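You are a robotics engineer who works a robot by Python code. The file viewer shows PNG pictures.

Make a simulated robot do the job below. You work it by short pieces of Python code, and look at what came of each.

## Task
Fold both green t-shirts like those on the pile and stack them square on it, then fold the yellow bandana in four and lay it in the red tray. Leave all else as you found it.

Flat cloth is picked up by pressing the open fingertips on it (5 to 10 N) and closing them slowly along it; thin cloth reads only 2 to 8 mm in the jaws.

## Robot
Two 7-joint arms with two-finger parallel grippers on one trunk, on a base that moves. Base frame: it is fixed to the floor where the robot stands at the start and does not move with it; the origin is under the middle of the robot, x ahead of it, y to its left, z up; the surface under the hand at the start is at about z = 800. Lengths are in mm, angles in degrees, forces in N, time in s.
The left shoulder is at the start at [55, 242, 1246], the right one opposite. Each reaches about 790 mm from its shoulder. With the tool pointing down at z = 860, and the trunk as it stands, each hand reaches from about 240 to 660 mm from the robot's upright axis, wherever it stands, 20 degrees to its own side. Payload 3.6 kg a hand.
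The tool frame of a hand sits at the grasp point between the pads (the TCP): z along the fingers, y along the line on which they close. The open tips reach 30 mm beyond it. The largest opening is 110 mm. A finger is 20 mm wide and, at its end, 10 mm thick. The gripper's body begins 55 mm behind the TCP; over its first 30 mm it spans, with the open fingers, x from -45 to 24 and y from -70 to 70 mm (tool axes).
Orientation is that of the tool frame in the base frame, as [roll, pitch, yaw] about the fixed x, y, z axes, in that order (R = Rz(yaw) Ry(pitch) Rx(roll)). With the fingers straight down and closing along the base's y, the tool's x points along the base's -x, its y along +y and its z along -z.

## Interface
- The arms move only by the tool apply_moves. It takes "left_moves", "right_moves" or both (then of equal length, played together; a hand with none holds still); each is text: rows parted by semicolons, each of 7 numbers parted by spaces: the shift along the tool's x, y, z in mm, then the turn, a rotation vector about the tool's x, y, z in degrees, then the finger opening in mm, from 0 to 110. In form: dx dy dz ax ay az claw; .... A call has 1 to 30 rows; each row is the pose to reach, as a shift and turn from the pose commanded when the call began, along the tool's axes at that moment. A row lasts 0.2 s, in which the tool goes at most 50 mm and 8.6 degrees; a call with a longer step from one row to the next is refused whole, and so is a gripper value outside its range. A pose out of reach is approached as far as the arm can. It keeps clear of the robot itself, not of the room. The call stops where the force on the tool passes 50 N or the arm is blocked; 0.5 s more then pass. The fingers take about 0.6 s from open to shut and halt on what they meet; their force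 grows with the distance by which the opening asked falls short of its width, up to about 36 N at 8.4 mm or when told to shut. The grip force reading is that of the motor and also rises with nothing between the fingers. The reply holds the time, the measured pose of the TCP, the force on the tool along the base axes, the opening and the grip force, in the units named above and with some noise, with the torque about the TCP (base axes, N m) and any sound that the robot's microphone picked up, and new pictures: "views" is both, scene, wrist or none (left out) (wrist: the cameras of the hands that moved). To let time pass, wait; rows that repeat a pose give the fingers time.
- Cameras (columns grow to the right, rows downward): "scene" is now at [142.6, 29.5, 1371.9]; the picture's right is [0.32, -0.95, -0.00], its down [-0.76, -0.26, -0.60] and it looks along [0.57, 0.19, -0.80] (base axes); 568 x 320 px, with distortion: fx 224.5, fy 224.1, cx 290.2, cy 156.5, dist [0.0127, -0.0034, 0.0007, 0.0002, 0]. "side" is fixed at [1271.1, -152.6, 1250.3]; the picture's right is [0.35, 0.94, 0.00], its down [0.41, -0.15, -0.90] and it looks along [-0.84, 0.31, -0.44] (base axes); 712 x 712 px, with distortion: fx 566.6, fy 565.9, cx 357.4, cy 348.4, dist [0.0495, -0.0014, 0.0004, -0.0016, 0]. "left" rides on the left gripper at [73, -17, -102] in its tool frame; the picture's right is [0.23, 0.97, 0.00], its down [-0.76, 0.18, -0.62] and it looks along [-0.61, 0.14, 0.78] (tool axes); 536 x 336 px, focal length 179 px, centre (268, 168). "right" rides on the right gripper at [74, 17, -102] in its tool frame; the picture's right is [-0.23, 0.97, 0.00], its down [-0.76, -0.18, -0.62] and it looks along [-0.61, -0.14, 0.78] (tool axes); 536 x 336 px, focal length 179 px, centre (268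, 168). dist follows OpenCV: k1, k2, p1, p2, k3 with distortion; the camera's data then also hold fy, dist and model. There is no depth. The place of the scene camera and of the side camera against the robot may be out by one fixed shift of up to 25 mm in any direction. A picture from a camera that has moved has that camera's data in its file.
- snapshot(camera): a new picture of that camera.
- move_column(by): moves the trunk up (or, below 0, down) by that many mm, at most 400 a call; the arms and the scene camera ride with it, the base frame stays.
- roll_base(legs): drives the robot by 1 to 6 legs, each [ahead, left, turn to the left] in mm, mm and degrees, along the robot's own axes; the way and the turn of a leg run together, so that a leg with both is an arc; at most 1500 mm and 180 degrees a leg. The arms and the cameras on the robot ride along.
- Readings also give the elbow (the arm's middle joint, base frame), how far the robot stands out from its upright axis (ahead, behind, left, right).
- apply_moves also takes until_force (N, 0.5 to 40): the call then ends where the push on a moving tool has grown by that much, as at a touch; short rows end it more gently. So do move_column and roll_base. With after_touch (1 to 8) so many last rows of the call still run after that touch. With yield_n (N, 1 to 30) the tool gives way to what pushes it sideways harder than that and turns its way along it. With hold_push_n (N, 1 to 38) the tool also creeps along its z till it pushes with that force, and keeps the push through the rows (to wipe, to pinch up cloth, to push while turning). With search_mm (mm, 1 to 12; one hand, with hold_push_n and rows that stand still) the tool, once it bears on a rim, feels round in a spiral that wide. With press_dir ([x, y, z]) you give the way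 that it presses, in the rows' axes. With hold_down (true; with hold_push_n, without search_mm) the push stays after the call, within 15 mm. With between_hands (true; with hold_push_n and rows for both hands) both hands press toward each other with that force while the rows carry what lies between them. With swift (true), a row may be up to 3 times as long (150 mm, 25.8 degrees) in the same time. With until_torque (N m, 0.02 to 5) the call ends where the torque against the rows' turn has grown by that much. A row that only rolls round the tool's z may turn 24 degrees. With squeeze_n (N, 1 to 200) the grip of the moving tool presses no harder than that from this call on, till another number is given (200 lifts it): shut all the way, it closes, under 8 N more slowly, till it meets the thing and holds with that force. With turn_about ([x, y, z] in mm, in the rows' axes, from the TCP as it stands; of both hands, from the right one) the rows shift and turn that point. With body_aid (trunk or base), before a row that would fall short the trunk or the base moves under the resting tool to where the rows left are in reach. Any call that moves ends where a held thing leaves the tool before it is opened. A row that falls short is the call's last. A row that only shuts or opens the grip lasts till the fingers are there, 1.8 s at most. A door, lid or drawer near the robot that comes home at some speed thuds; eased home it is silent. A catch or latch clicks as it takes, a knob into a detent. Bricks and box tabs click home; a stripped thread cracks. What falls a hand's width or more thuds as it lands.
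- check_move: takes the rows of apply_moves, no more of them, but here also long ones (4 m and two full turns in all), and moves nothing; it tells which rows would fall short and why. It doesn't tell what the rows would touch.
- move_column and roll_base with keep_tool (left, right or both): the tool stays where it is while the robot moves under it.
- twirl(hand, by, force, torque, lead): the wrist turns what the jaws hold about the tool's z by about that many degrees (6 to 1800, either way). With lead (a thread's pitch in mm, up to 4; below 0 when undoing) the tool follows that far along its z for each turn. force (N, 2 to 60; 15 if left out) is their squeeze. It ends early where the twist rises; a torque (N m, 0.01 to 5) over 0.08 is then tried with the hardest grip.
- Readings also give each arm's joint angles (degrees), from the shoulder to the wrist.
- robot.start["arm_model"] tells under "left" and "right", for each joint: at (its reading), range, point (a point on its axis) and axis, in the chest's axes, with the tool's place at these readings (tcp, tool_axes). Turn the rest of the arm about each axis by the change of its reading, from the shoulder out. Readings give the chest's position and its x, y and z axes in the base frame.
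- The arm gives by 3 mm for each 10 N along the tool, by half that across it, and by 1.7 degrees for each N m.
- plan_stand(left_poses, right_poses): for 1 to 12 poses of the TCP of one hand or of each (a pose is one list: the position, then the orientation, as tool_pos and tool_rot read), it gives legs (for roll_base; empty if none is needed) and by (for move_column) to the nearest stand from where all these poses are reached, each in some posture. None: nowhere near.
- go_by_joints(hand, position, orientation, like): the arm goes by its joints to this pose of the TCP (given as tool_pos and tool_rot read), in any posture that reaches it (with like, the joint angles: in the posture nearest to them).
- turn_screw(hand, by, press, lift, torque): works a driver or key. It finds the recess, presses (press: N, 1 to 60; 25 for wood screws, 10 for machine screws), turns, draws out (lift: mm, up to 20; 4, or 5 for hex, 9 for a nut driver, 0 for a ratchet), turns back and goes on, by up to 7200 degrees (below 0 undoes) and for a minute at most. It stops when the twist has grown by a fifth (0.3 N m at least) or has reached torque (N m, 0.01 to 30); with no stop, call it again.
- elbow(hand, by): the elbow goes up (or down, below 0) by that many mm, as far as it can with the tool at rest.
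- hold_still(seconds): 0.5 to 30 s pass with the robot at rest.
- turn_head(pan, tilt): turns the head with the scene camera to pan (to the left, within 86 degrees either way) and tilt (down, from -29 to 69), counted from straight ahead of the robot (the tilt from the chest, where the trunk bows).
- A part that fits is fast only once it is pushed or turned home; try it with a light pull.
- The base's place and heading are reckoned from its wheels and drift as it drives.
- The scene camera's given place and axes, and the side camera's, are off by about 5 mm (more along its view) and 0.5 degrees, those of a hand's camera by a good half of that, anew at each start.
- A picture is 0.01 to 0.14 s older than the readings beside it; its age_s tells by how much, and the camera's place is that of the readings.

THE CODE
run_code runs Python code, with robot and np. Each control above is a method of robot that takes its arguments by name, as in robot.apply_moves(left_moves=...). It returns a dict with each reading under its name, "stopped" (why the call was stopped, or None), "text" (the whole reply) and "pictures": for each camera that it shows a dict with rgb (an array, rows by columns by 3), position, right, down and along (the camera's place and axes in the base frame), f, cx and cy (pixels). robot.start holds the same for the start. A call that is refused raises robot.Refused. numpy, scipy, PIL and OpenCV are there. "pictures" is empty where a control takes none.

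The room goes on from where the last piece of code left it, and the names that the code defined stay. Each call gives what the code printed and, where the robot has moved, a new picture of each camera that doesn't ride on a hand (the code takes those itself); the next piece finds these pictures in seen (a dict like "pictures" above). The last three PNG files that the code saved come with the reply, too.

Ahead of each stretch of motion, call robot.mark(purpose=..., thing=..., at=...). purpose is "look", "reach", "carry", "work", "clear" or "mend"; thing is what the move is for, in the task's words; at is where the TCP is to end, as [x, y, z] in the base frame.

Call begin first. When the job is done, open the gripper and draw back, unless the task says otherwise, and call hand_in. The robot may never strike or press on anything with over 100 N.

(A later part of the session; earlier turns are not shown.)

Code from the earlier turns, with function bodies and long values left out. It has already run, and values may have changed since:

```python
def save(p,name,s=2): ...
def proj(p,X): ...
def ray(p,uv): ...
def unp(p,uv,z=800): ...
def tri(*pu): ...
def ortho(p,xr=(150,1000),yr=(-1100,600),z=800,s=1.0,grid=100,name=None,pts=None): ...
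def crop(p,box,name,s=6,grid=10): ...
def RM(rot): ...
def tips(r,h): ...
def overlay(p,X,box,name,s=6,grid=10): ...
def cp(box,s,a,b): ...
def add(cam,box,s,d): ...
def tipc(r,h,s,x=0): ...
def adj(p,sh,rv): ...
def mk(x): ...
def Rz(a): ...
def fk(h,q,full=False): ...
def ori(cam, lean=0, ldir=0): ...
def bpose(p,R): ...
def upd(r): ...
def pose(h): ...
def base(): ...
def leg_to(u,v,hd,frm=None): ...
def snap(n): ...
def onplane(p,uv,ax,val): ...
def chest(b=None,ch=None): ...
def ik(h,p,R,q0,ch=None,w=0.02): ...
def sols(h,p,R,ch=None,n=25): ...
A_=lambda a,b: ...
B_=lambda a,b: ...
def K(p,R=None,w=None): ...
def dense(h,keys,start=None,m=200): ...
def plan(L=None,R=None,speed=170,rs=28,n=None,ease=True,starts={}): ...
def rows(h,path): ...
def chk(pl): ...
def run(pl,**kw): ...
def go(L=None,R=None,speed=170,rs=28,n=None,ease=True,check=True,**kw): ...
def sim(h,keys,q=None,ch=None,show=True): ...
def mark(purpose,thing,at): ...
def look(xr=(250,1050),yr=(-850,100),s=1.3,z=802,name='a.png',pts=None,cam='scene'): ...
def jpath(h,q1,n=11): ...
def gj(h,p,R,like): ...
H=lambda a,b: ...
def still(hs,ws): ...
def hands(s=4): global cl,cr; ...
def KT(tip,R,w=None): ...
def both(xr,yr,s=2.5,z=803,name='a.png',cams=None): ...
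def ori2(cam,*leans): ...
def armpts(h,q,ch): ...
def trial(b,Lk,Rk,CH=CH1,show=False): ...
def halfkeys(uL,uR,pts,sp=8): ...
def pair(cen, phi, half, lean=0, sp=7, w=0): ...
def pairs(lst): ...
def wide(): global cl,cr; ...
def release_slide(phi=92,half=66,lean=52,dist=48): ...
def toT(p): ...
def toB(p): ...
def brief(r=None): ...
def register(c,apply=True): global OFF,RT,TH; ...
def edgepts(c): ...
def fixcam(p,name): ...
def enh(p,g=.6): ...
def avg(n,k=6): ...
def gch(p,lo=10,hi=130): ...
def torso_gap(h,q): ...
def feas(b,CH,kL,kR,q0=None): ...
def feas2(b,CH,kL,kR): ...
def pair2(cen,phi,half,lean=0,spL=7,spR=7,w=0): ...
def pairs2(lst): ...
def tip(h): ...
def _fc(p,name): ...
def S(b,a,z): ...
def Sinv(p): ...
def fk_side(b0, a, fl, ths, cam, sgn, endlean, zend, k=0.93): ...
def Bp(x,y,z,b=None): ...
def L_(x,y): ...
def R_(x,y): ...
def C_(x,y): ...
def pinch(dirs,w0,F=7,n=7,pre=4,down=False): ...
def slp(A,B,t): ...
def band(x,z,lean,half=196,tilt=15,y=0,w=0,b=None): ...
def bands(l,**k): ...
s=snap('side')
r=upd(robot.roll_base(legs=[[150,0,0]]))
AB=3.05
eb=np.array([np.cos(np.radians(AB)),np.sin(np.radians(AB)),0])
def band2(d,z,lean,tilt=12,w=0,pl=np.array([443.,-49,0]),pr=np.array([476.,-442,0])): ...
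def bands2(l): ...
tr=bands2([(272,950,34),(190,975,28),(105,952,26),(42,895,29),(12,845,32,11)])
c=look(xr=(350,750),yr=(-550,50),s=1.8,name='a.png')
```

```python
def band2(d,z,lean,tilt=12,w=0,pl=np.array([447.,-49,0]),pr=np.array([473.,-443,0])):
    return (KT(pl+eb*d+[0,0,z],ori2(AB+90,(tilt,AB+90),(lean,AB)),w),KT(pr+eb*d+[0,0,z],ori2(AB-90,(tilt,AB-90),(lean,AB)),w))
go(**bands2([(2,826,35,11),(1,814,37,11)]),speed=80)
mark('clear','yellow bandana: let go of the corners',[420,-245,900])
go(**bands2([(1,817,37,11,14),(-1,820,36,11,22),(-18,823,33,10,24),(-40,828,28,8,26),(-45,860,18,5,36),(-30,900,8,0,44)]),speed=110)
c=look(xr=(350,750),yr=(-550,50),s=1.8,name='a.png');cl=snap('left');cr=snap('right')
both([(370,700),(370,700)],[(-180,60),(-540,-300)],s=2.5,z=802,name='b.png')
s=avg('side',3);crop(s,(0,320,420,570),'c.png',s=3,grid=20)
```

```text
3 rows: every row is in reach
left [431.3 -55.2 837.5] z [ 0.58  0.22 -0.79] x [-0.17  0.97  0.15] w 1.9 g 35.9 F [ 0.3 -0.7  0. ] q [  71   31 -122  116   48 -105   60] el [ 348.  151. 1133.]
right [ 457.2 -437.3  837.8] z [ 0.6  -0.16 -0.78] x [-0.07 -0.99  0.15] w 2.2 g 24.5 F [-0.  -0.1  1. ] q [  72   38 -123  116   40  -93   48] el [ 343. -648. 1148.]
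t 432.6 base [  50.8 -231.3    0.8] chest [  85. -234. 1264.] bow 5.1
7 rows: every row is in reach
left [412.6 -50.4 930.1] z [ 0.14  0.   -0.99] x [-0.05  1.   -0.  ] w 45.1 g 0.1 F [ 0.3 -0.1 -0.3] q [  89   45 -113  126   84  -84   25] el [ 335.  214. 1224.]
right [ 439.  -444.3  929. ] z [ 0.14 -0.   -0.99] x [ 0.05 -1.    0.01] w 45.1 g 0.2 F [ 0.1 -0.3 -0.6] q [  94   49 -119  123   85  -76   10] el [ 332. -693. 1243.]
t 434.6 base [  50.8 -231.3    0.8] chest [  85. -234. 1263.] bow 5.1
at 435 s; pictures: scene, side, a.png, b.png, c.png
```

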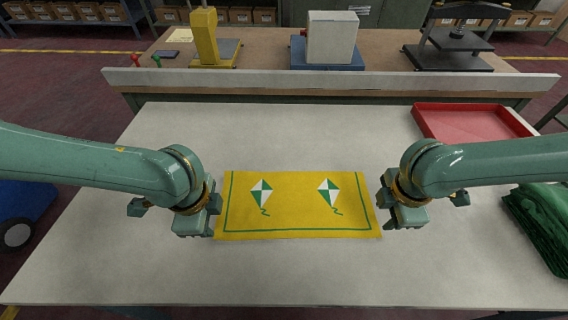

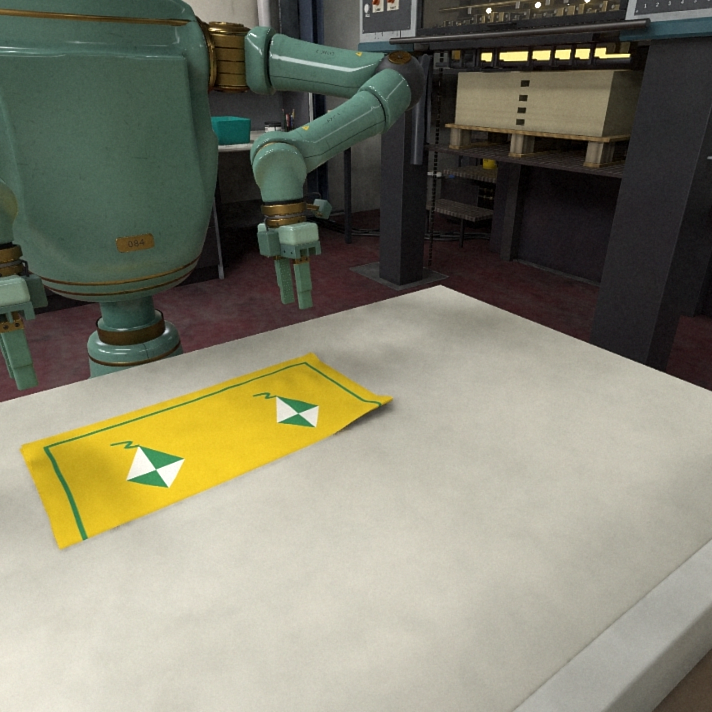

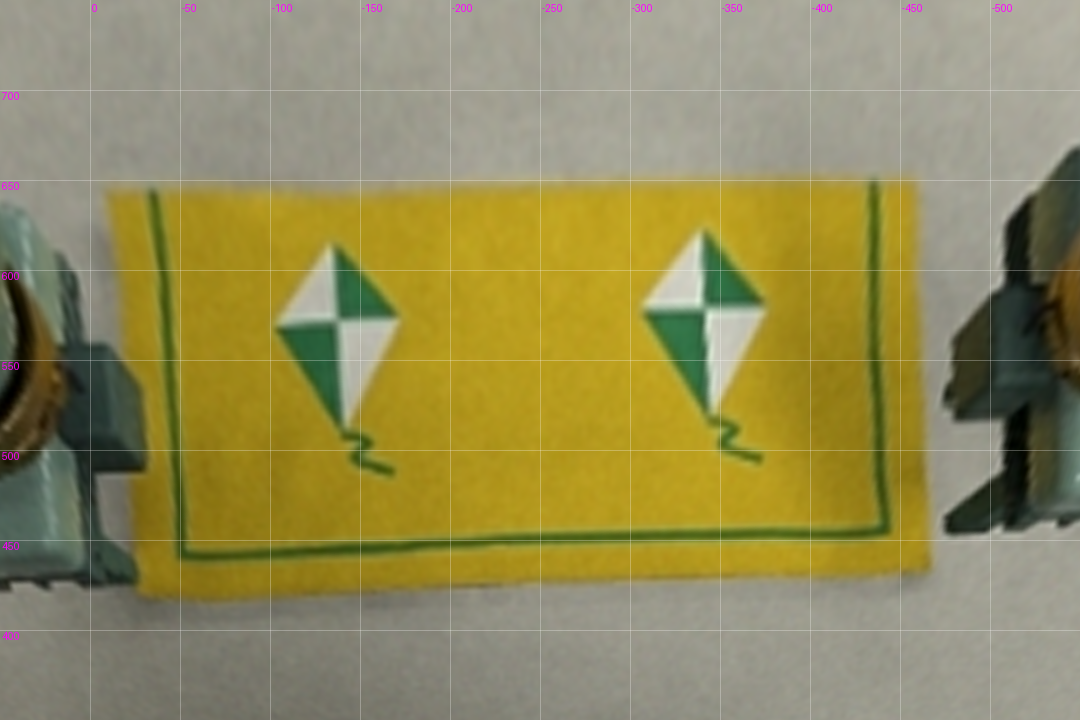

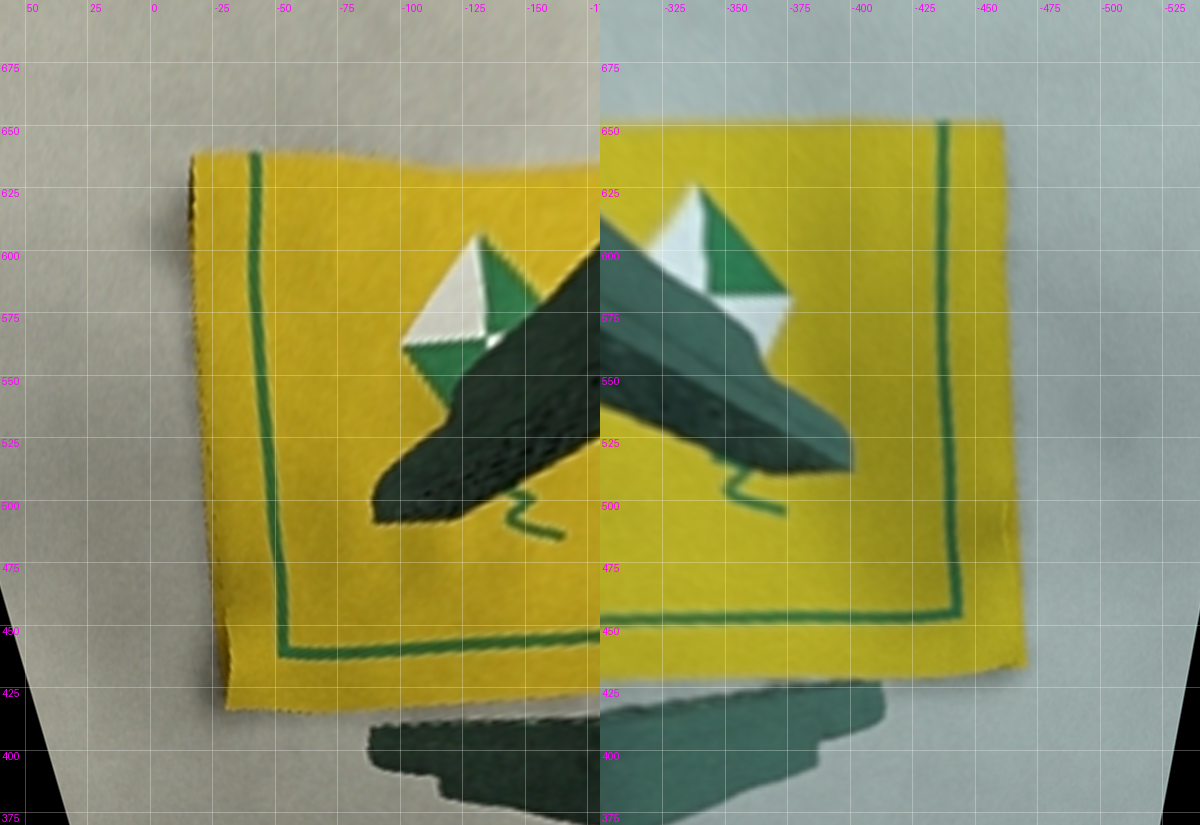

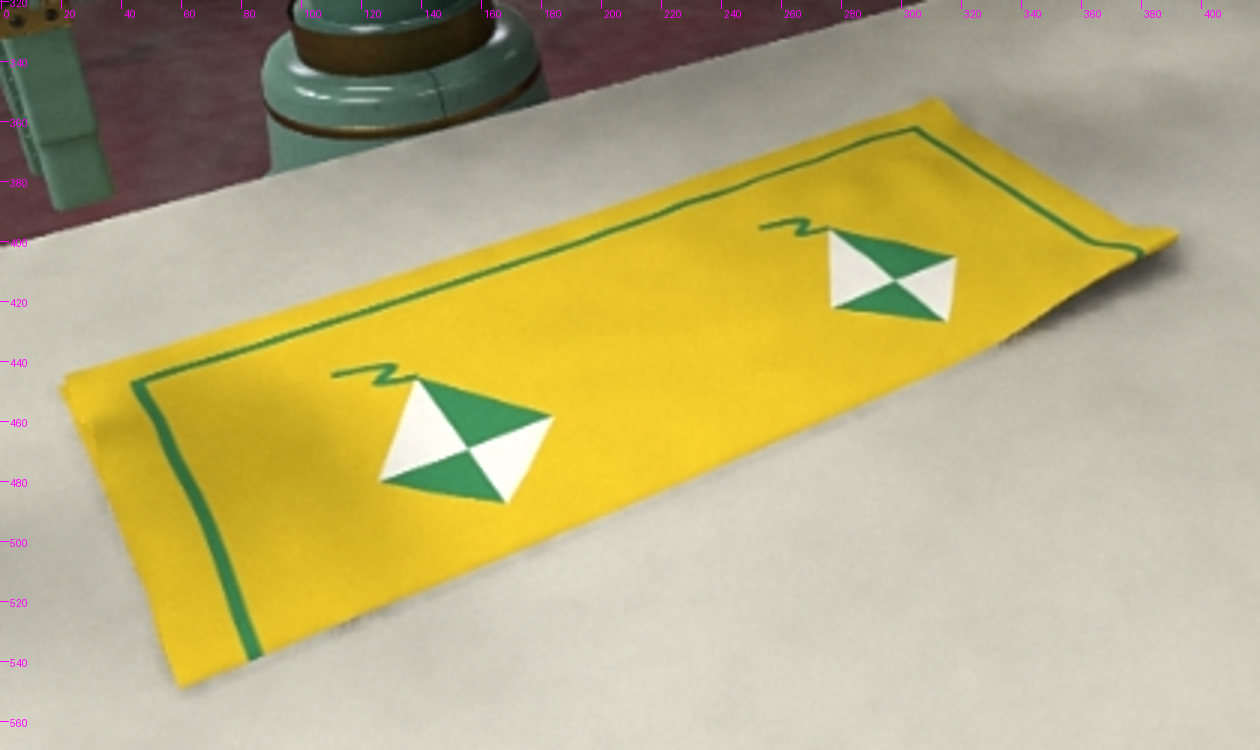

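```python
H2=np.array([527.,-22,0]);A2=2.5;PH=180+A2
mark('reach','yellow bandana: left end of the half-folded cloth',S(0,10,838))
bp=S(-424,62,0);r=upd(robot.roll_base(legs=[leg_to(bp[0],bp[1],A2)]));brief(r)
c=snap('scene');register(c);c=look(xr=(350,750),yr=(-550,50),s=1.8,name='a.png')
k=pair(S(0,8,975),PH,80,-2,4,40)
mid=(KT(S(-60,-45,940),ori(90+A2+50),40),KT(S(30,150,945),ori(-90+A2+50),40))
go(L=[mid[0],k[0]],R=[mid[1],k[1]],speed=230,rs=38)
r=upd(robot.move_column(by=-112));brief(r)
hands();print(base(),tip('left'),tip('right'))
both([(370,550),(510,690)],[(-110,70),(-110,70)],s=3.3,z=803,name='b.png')
```

```text
left [462.2  85.6 929.9] z [ 0.14  0.01 -0.99] x [-0.08  1.    0.  ] w 45.1 g 0.1 F [ 0.3 -0.2 -0.1] q [  89   45 -114  126   84  -84   25] el [ 377.  347. 1223.]
right [ 499.  -307.   928.9] z [ 0.14  0.01 -0.99] x [ 0.08 -1.    0.  ] w 45.1 g 0.0 F [-0.  -0.6 -0.2] q [  94   49 -119  123   85  -76   10] el [ 400. -558. 1243.]
t 436.5 base [ 109.6 -105.7    2.3] chest [ 140. -107. 1263.] bow 5.1
reg [ 1.66  1.45 -0.31] {'near': (0, 0.0), 'far': (45, 0.0), 'left': (20, -0.4), 'right': (0, 0.0)}
14 rows: every row is in reach
left [ 445.4  -31.5 1004.6] z [ 0.07 -0.03 -1.  ] x [-1.   -0.04 -0.07] w 42.1 g 0.1 F [ 0.7  0.2 -0.1] q [ 103   24 -112  125  104  -83  126] el [ 443.  247. 1291.]
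right [ 609.6  -24.  1005.1] z [-0.07 -0.04 -1.  ] x [ 1.    0.04 -0.07] w 42.1 g 0.0 F [ 0.4 -0.8 -0.9] q [  91   -9  -97   52  126 -104  -87] el [ 468. -258. 1234.]
t 439.8 base [ 110.7 -104.8    2. ] chest [ 141. -106. 1263.] bow 5.1
left [444.6 -31.7 893.4] z [ 0.07 -0.03 -1.  ] x [-1.   -0.05 -0.07] w 42.1 g 0.0 F [0.2 0.3 0.1] q [ 118   18 -120  131  101  -71  132] el [ 478.  222. 1225.]
right [608.8 -24.6 894.5] z [-0.07 -0.04 -1.  ] x [ 1.    0.04 -0.07] w 42.1 g 0.2 F [-0.1 -0.1 -0.7] q [  86   -5  -81   66  116 -119  -71] el [ 501. -280. 1076.]
t 441.7 base [ 110.6 -104.8    2. ] chest [ 174. -104. 1150.] bow 10.5
[ 110.62 -104.8     2.03] [446.82 -32.74 863.5 ] [606.75 -25.76 864.59]
at 442 s; pictures: scene, side, a.png, h.png, b.png
```

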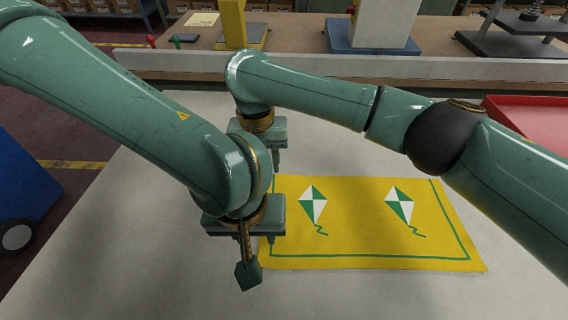

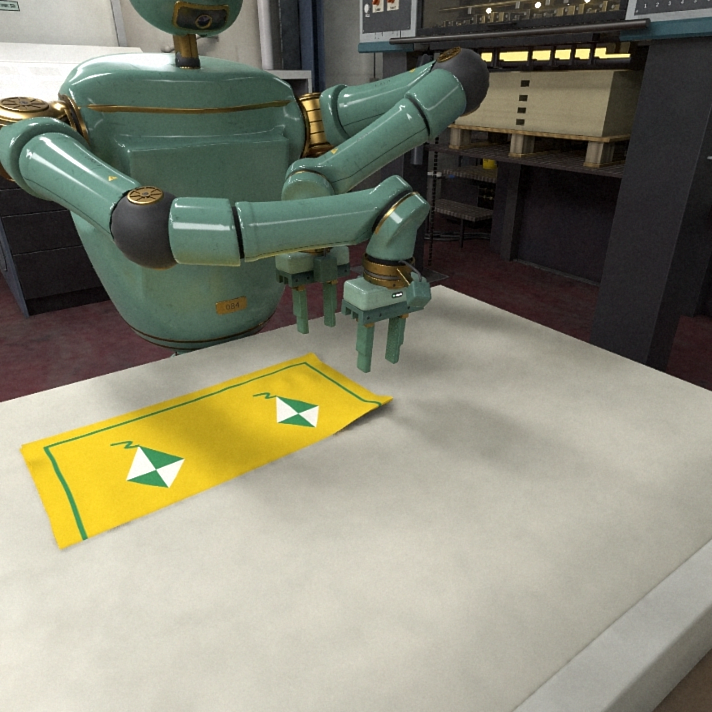

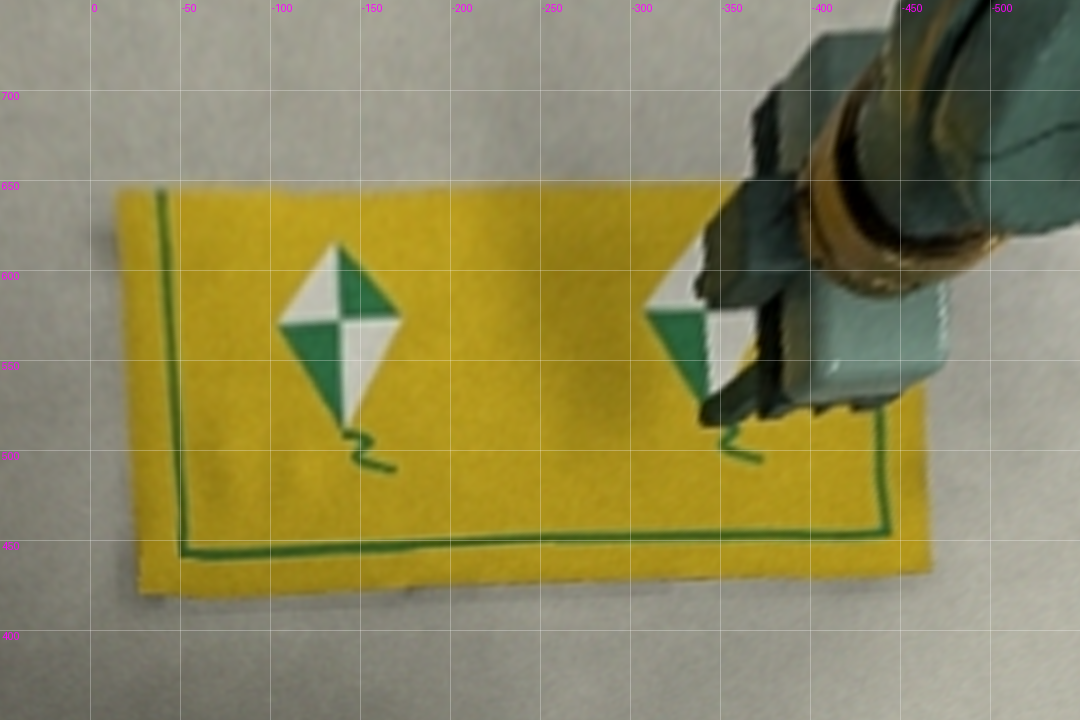

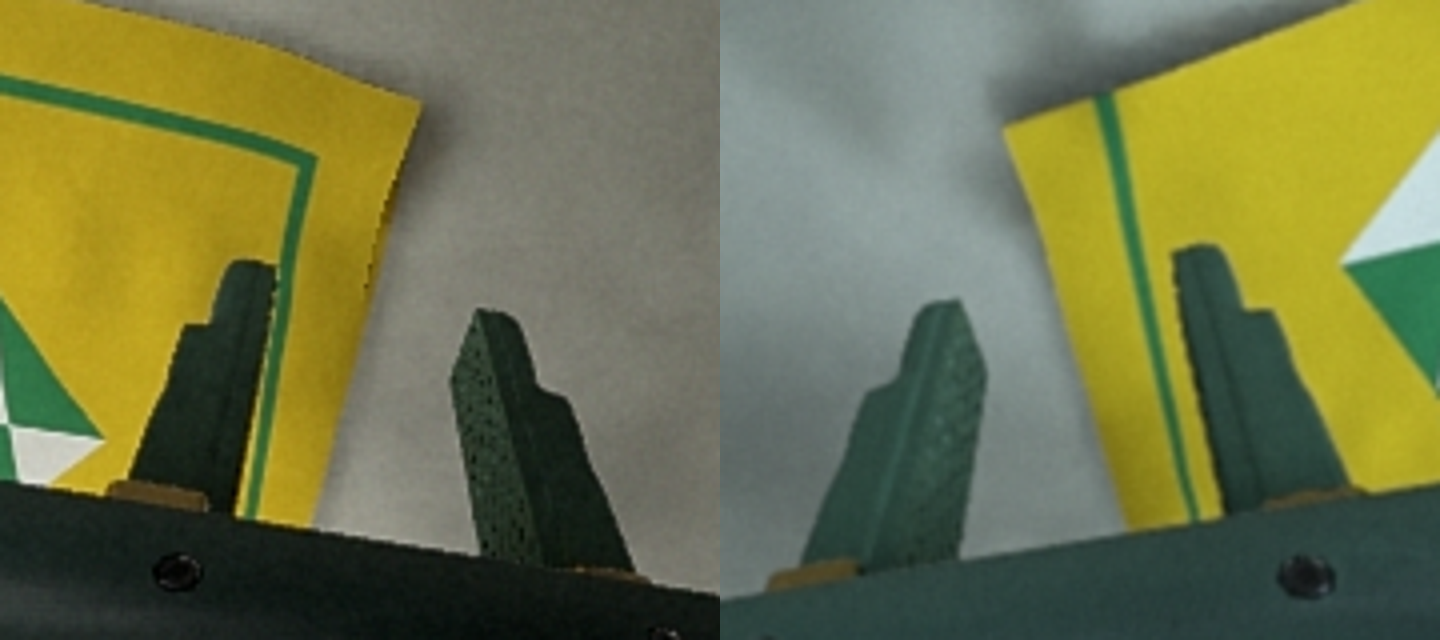

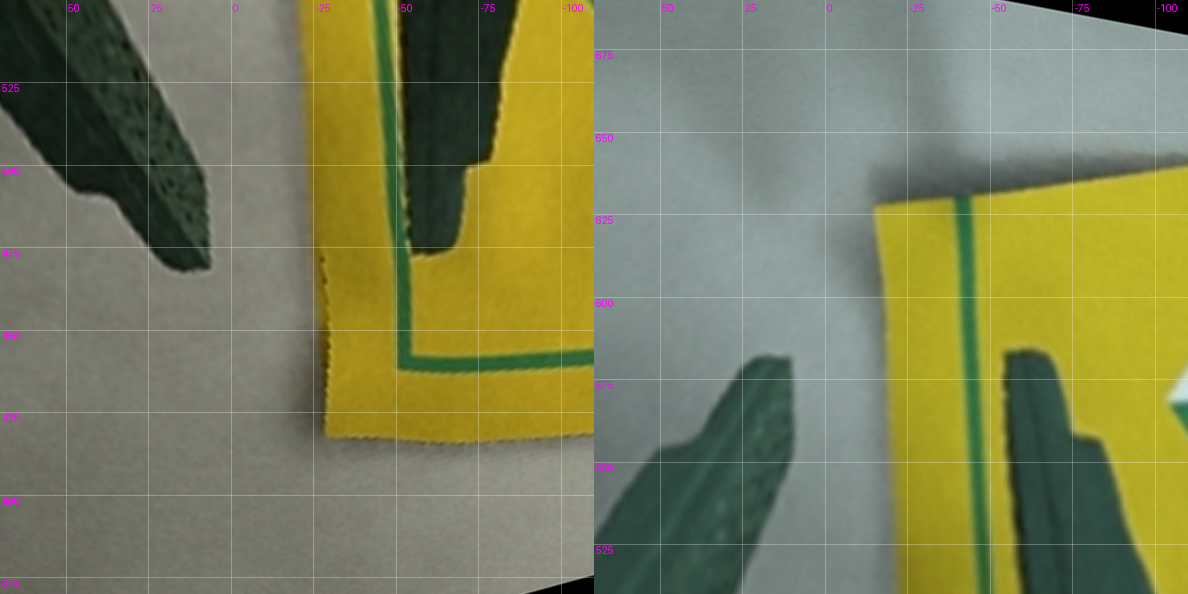

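```python
da=S(0,1,0)-S(0,0,0)
kL=KT([446,-37,808],ori2(PH,(4,A2),(-2,A2+90)),42);kR=KT([607,-28,808],ori2(A2,(4,PH),(-2,A2+90)),42)
go(L=[kL],R=[kR],speed=100)
r=pinch({'left':da,'right':da},42,pre=5,F=8,n=8)
hands();print(Sinv(tip('left')),Sinv(tip('right')),tip('left'),tip('right'))
s=avg('side',3);crop(s,(240,300,420,450),'a.png',s=6,grid=20)
```

```text
4 rows: every row is in reach
left [444.1 -36.2 837.4] z [ 0.07 -0.03 -1.  ] x [-1.   -0.05 -0.07] w 42.1 g 0.0 F [ 0.2 -0.1  0.3] q [ 110   16 -124  127   91  -70  135] el [ 489.  209. 1180.]
right [609.7 -26.5 835.9] z [-0.07 -0.04 -1.  ] x [ 1.    0.04 -0.07] w 42.1 g 0.2 F [ 0.3 -0.6 -0.4] q [  80   -6  -82   62  107 -113  -77] el [ 489. -275. 1042.]
t 443.0 base [ 110.7 -104.8    2. ] chest [ 175. -104. 1150.] bow 10.5
left [446.1 -55.  833.3] z [ 0.07 -0.03 -1.  ] x [-1.   -0.05 -0.07] w 2.4 g 4.2 F [ 0.3  1.5 10.6] q [ 109   12 -124  124   92  -70  136] el [ 493.  190. 1175.]
right [609.5 -44.8 834.6] z [-0.07 -0.03 -1.  ] x [ 1.    0.04 -0.07] w 6.5 g 4.6 F [-0.   0.3  6.6] q [  79   -2  -81   66  107 -114  -77] el [ 492. -296. 1038.]
t 450.8 base [ 110.7 -104.8    2. ] chest [ 174. -104. 1150.] bow 10.5
[-80.1  30.5] [79.2 27.3] [448.26 -55.92 803.39] [607.3  -45.83 804.7 ]
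at 451 s; pictures: scene, side, h.png, a.png
```

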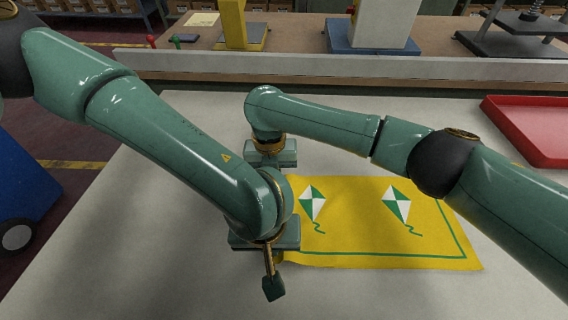

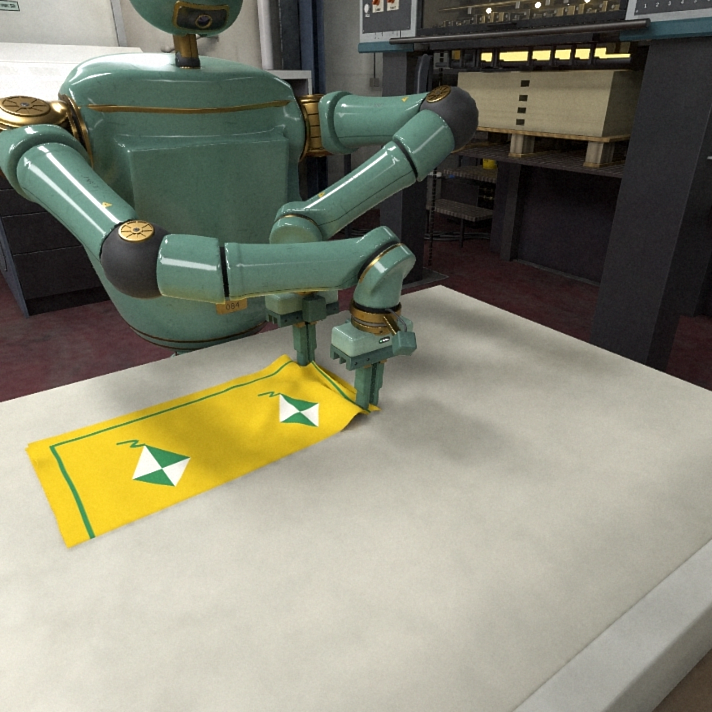

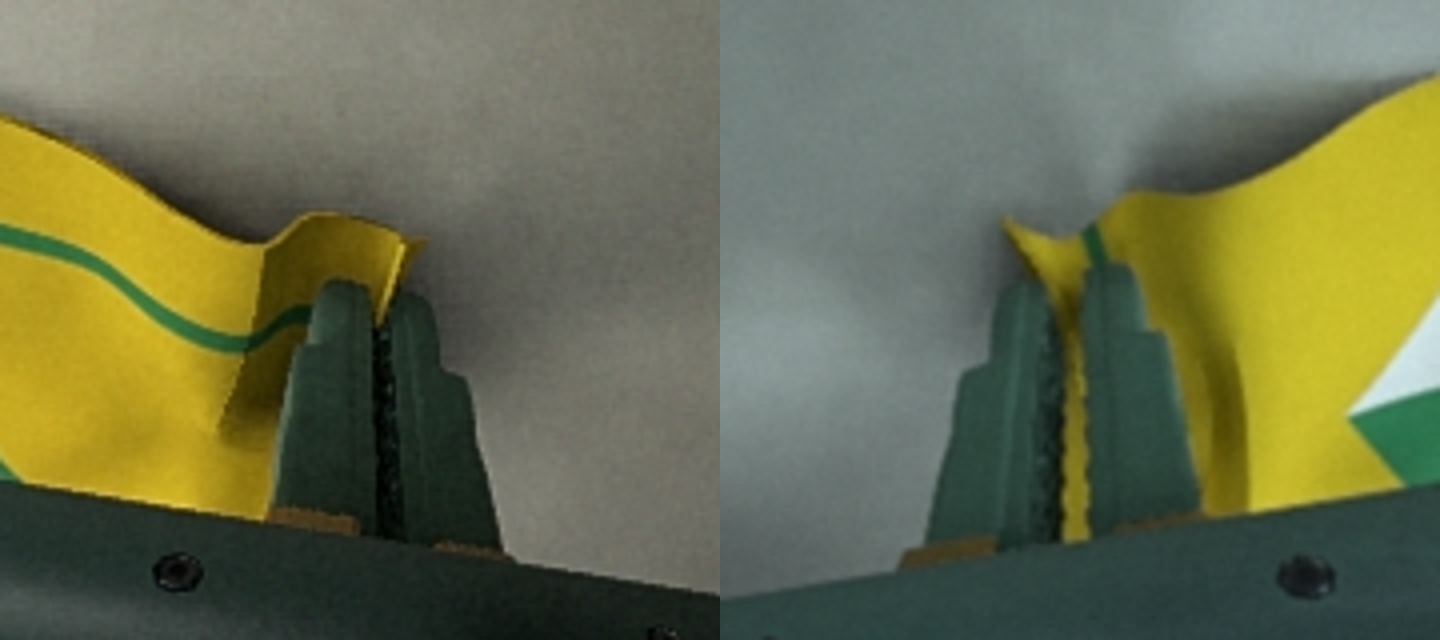

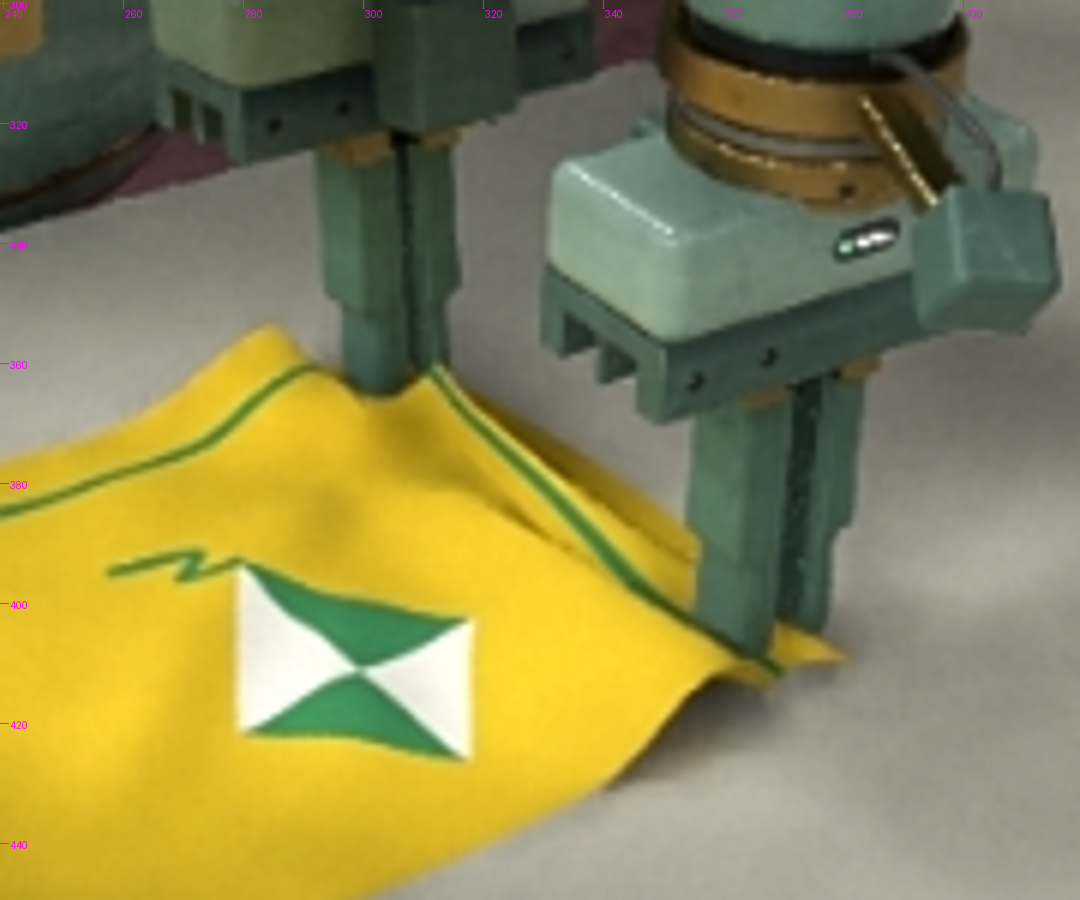

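```python
mark('work','yellow bandana: fold it in half again',S(0,420,845))
pl={h:[(pose(h)[0]+[0,0,dz],pose(h)[1],0) for dz in (0,0,.5)] for h in('left','right')}
st={h:pl[h][-1] for h in pl}
p2=plan(**pairs([(S(-.5,31,815),PH,80,-2,4,0),(S(-.5,44,845),PH,80,0,4,0),(S(-.5,75,885),PH,80,3,4,0),(S(-.5,118,915),PH,80,6,4,0)]),speed=110,starts=st)
pl={h:pl[h]+p2[h] for h in pl}
if chk(pl): run(pl)
hands();s=avg('side',2);crop(s,(0,260,420,570),'a.png',s=3,grid=20)
```

```text
11 rows: every row is in reach
left [ 448.9 -146.4  941.5] z [ 0.06  0.1  -0.99] x [-1.   -0.03 -0.07] w 2.4 g 4.9 F [ 0.2 -0.1 -0.4] q [ 124   -6 -111  109  128  -81  130] el [ 473.   89. 1261.]
right [ 613.8 -140.1  942. ] z [-0.07  0.09 -0.99] x [ 1.    0.05 -0.07] w 1.9 g 36.3 F [-0.3 -0.4 -0.9] q [  88   20  -75   91  124 -119  -72] el [ 502. -416. 1087.]
t 453.6 base [ 110.7 -104.8    2. ] chest [ 175. -104. 1150.] bow 10.5
at 454 s; pictures: scene, side, h.png, a.png
```

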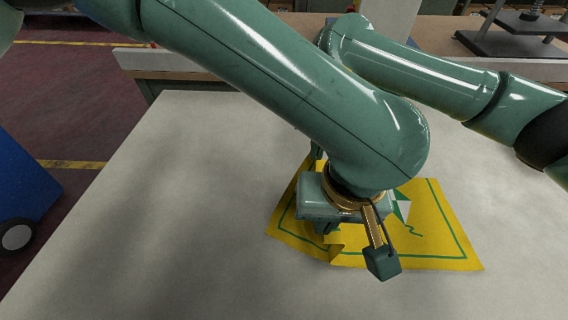

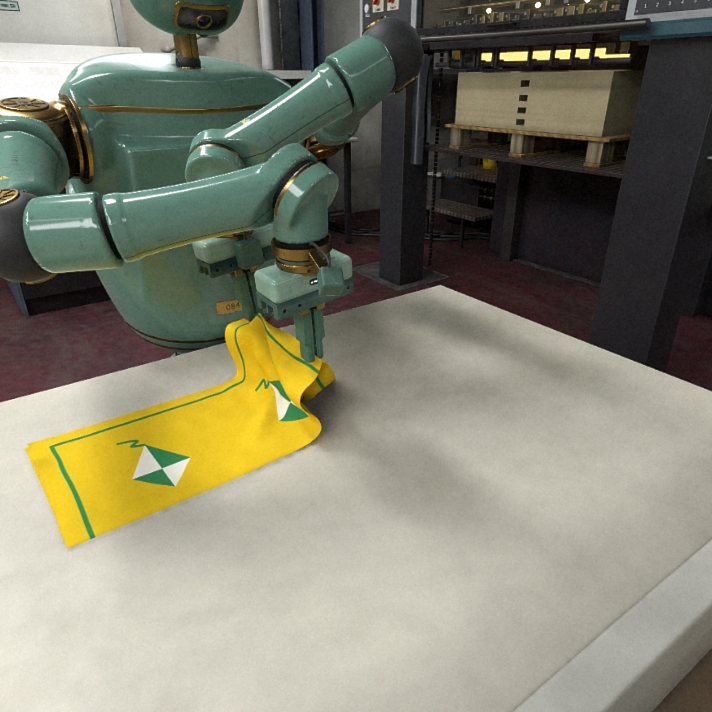

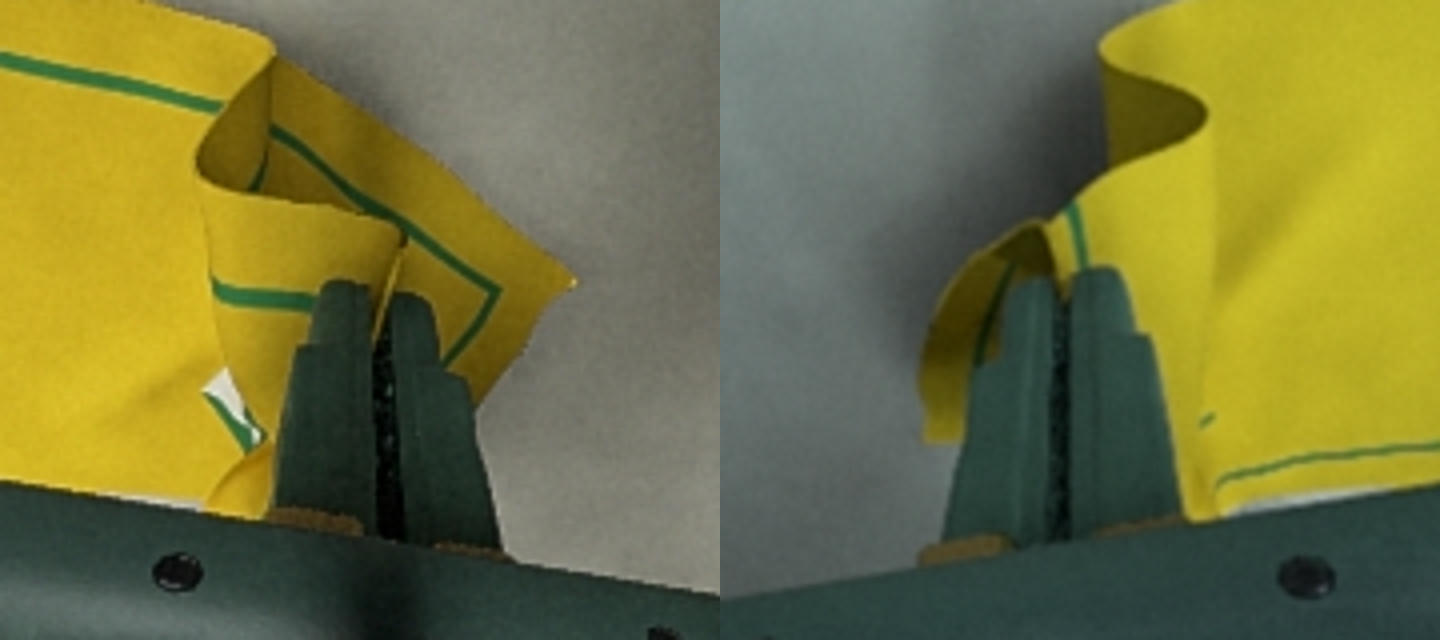

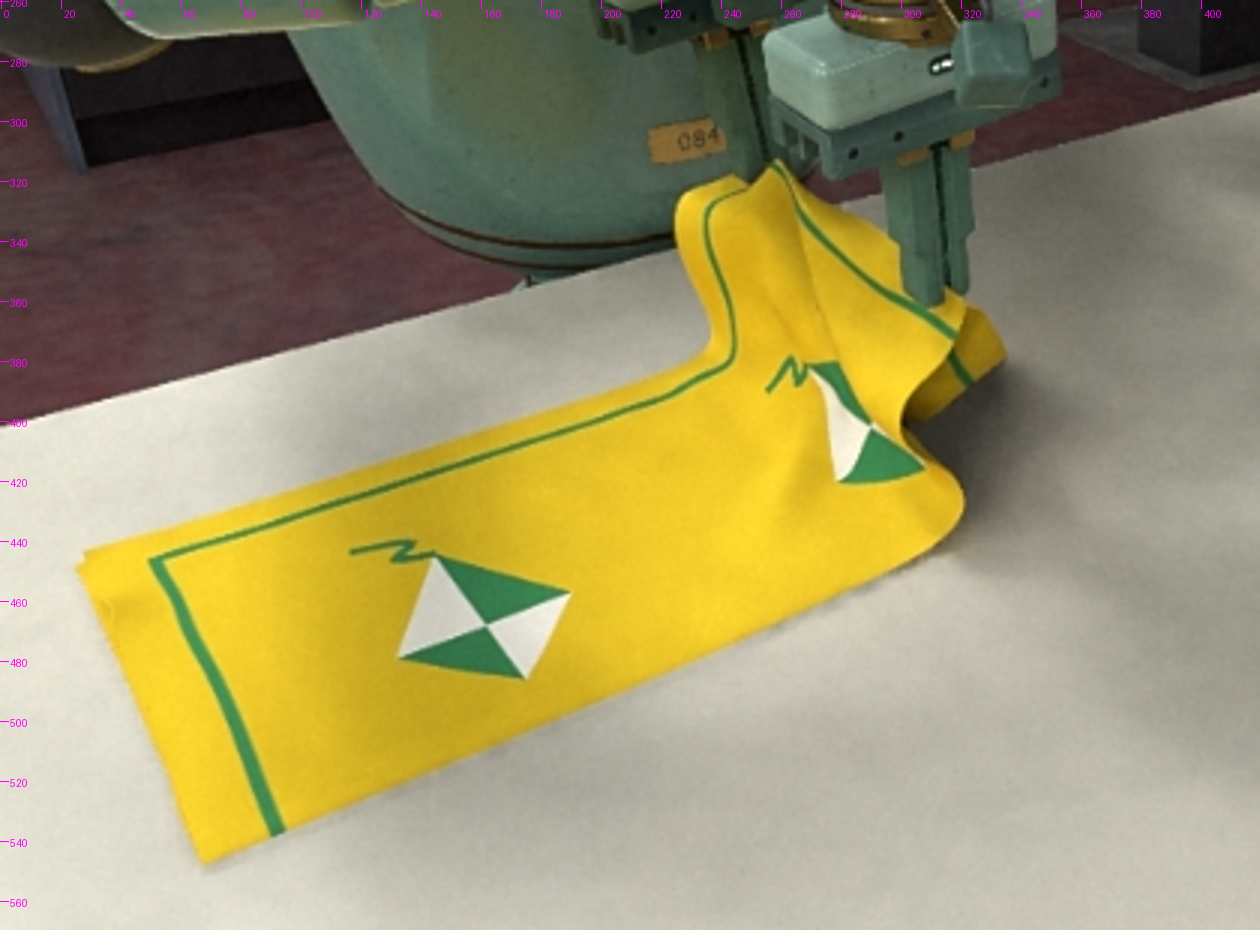

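```python
mark('mend','yellow bandana: lay the end back, the lower layer slipped out',S(0,8,840))
go(**pairs([(S(-.5,70,888),PH,80,2,4,0),(S(-.5,32,850),PH,80,-2,4,0),(S(-.5,12,822),PH,80,-4,4,0),(S(-.5,6,811),PH,80,-4,4,0)]),speed=110)
hands();s=avg('side',2);crop(s,(220,300,440,470),'a.png',s=5,grid=20)
both([(370,550),(510,690)],[(-130,50),(-130,50)],s=3.3,z=803,name='b.png')
```

```text
9 rows: every row is in reach
left [444.2 -29.6 841.3] z [ 0.07 -0.06 -1.  ] x [-1.   -0.05 -0.07] w 2.4 g 3.9 F [ 0.1 -0.1 -0.6] q [ 110   19 -124  129   90  -68  134] el [ 485.  225. 1180.]
right [609.5 -22.1 842. ] z [-0.07 -0.07 -1.  ] x [ 1.    0.03 -0.07] w 1.9 g 35.9 F [ 0.1 -0.8  2.3] q [  82   -7  -83   60  109 -115  -76] el [ 491. -267. 1049.]
t 455.9 base [ 110.7 -104.8    2. ] chest [ 176. -104. 1148.] bow 10.6
at 456 s; pictures: scene, side, h.png, a.png, b.png
```

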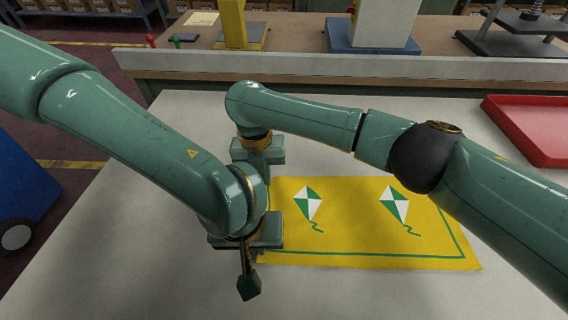

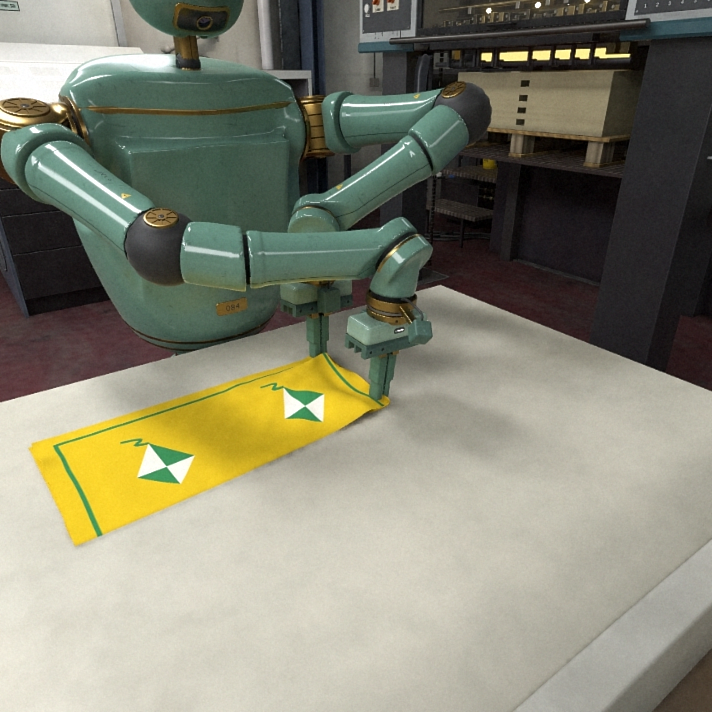

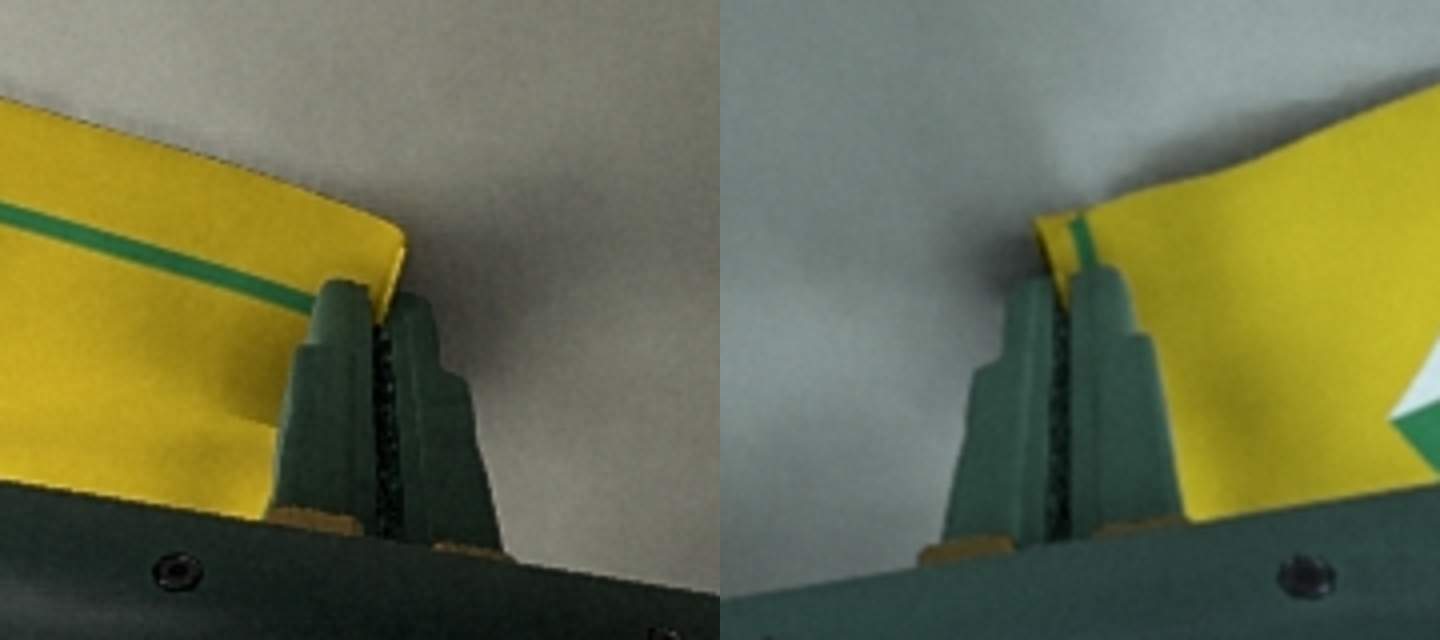

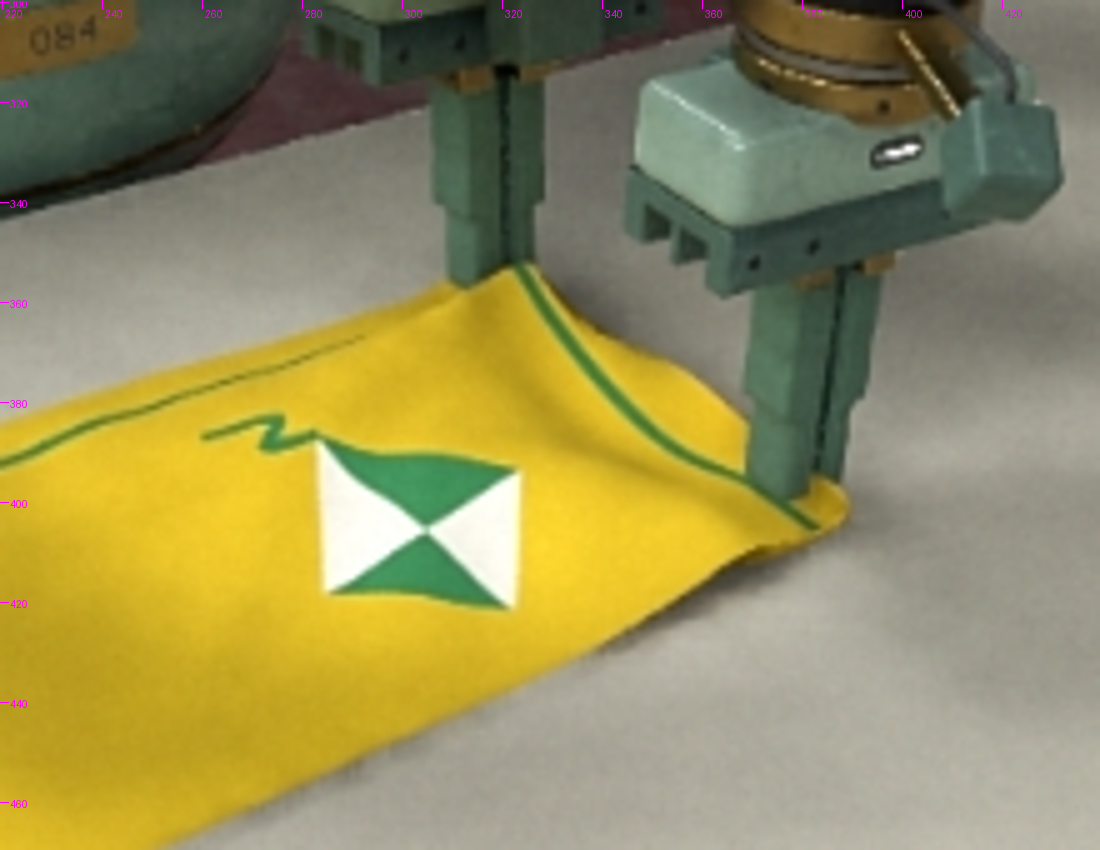

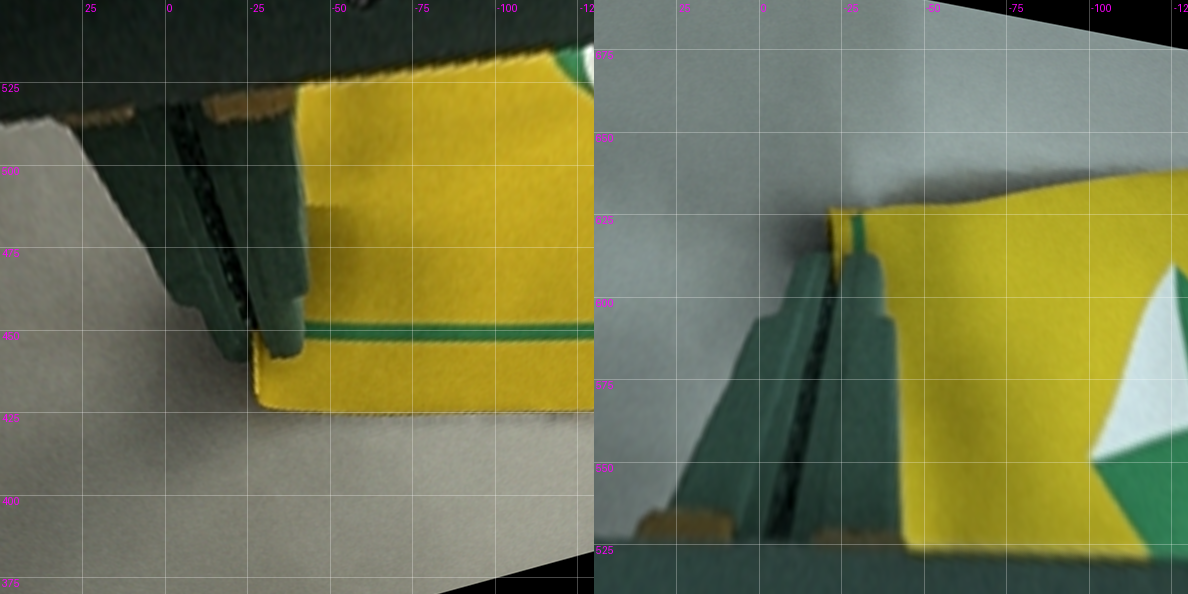

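```python
go(**pairs([(S(-.5,5,813),PH,80,-4,4,20),(S(-.5,-6,817),PH,80,-4,4,28),(S(-.5,-18,835),PH,80,-3,4,36),(S(-.5,-8,865),PH,80,-2,4,44)]),speed=100)
cl=avg('left',3);cr=avg('right',3);hands();s=avg('side',4);crop(s,(220,300,440,470),'a.png',s=5,grid=20)
both([(370,570),(490,690)],[(-160,50),(-160,50)],s=3,z=803,name='b.png')
```

```text
4 rows: every row is in reach
left [444.8 -16.9 895.1] z [ 0.08 -0.03 -1.  ] x [-1.   -0.04 -0.07] w 44.0 g 0.0 F [ 0.1 -0.1 -0.6] q [ 120   21 -122  133  101  -70  131] el [ 472.  236. 1230.]
right [608.1  -9.2 894.1] z [-0.07 -0.04 -1.  ] x [ 1.    0.05 -0.07] w 43.5 g 0.1 F [ 0.7 -0.5 -0.4] q [  87   -8  -81   62  116 -119  -72] el [ 498. -264. 1076.]
t 457.1 base [ 110.7 -104.8    2. ] chest [ 176. -104. 1148.] bow 10.6
at 457 s; pictures: scene, side, h.png, a.png, b.png
```

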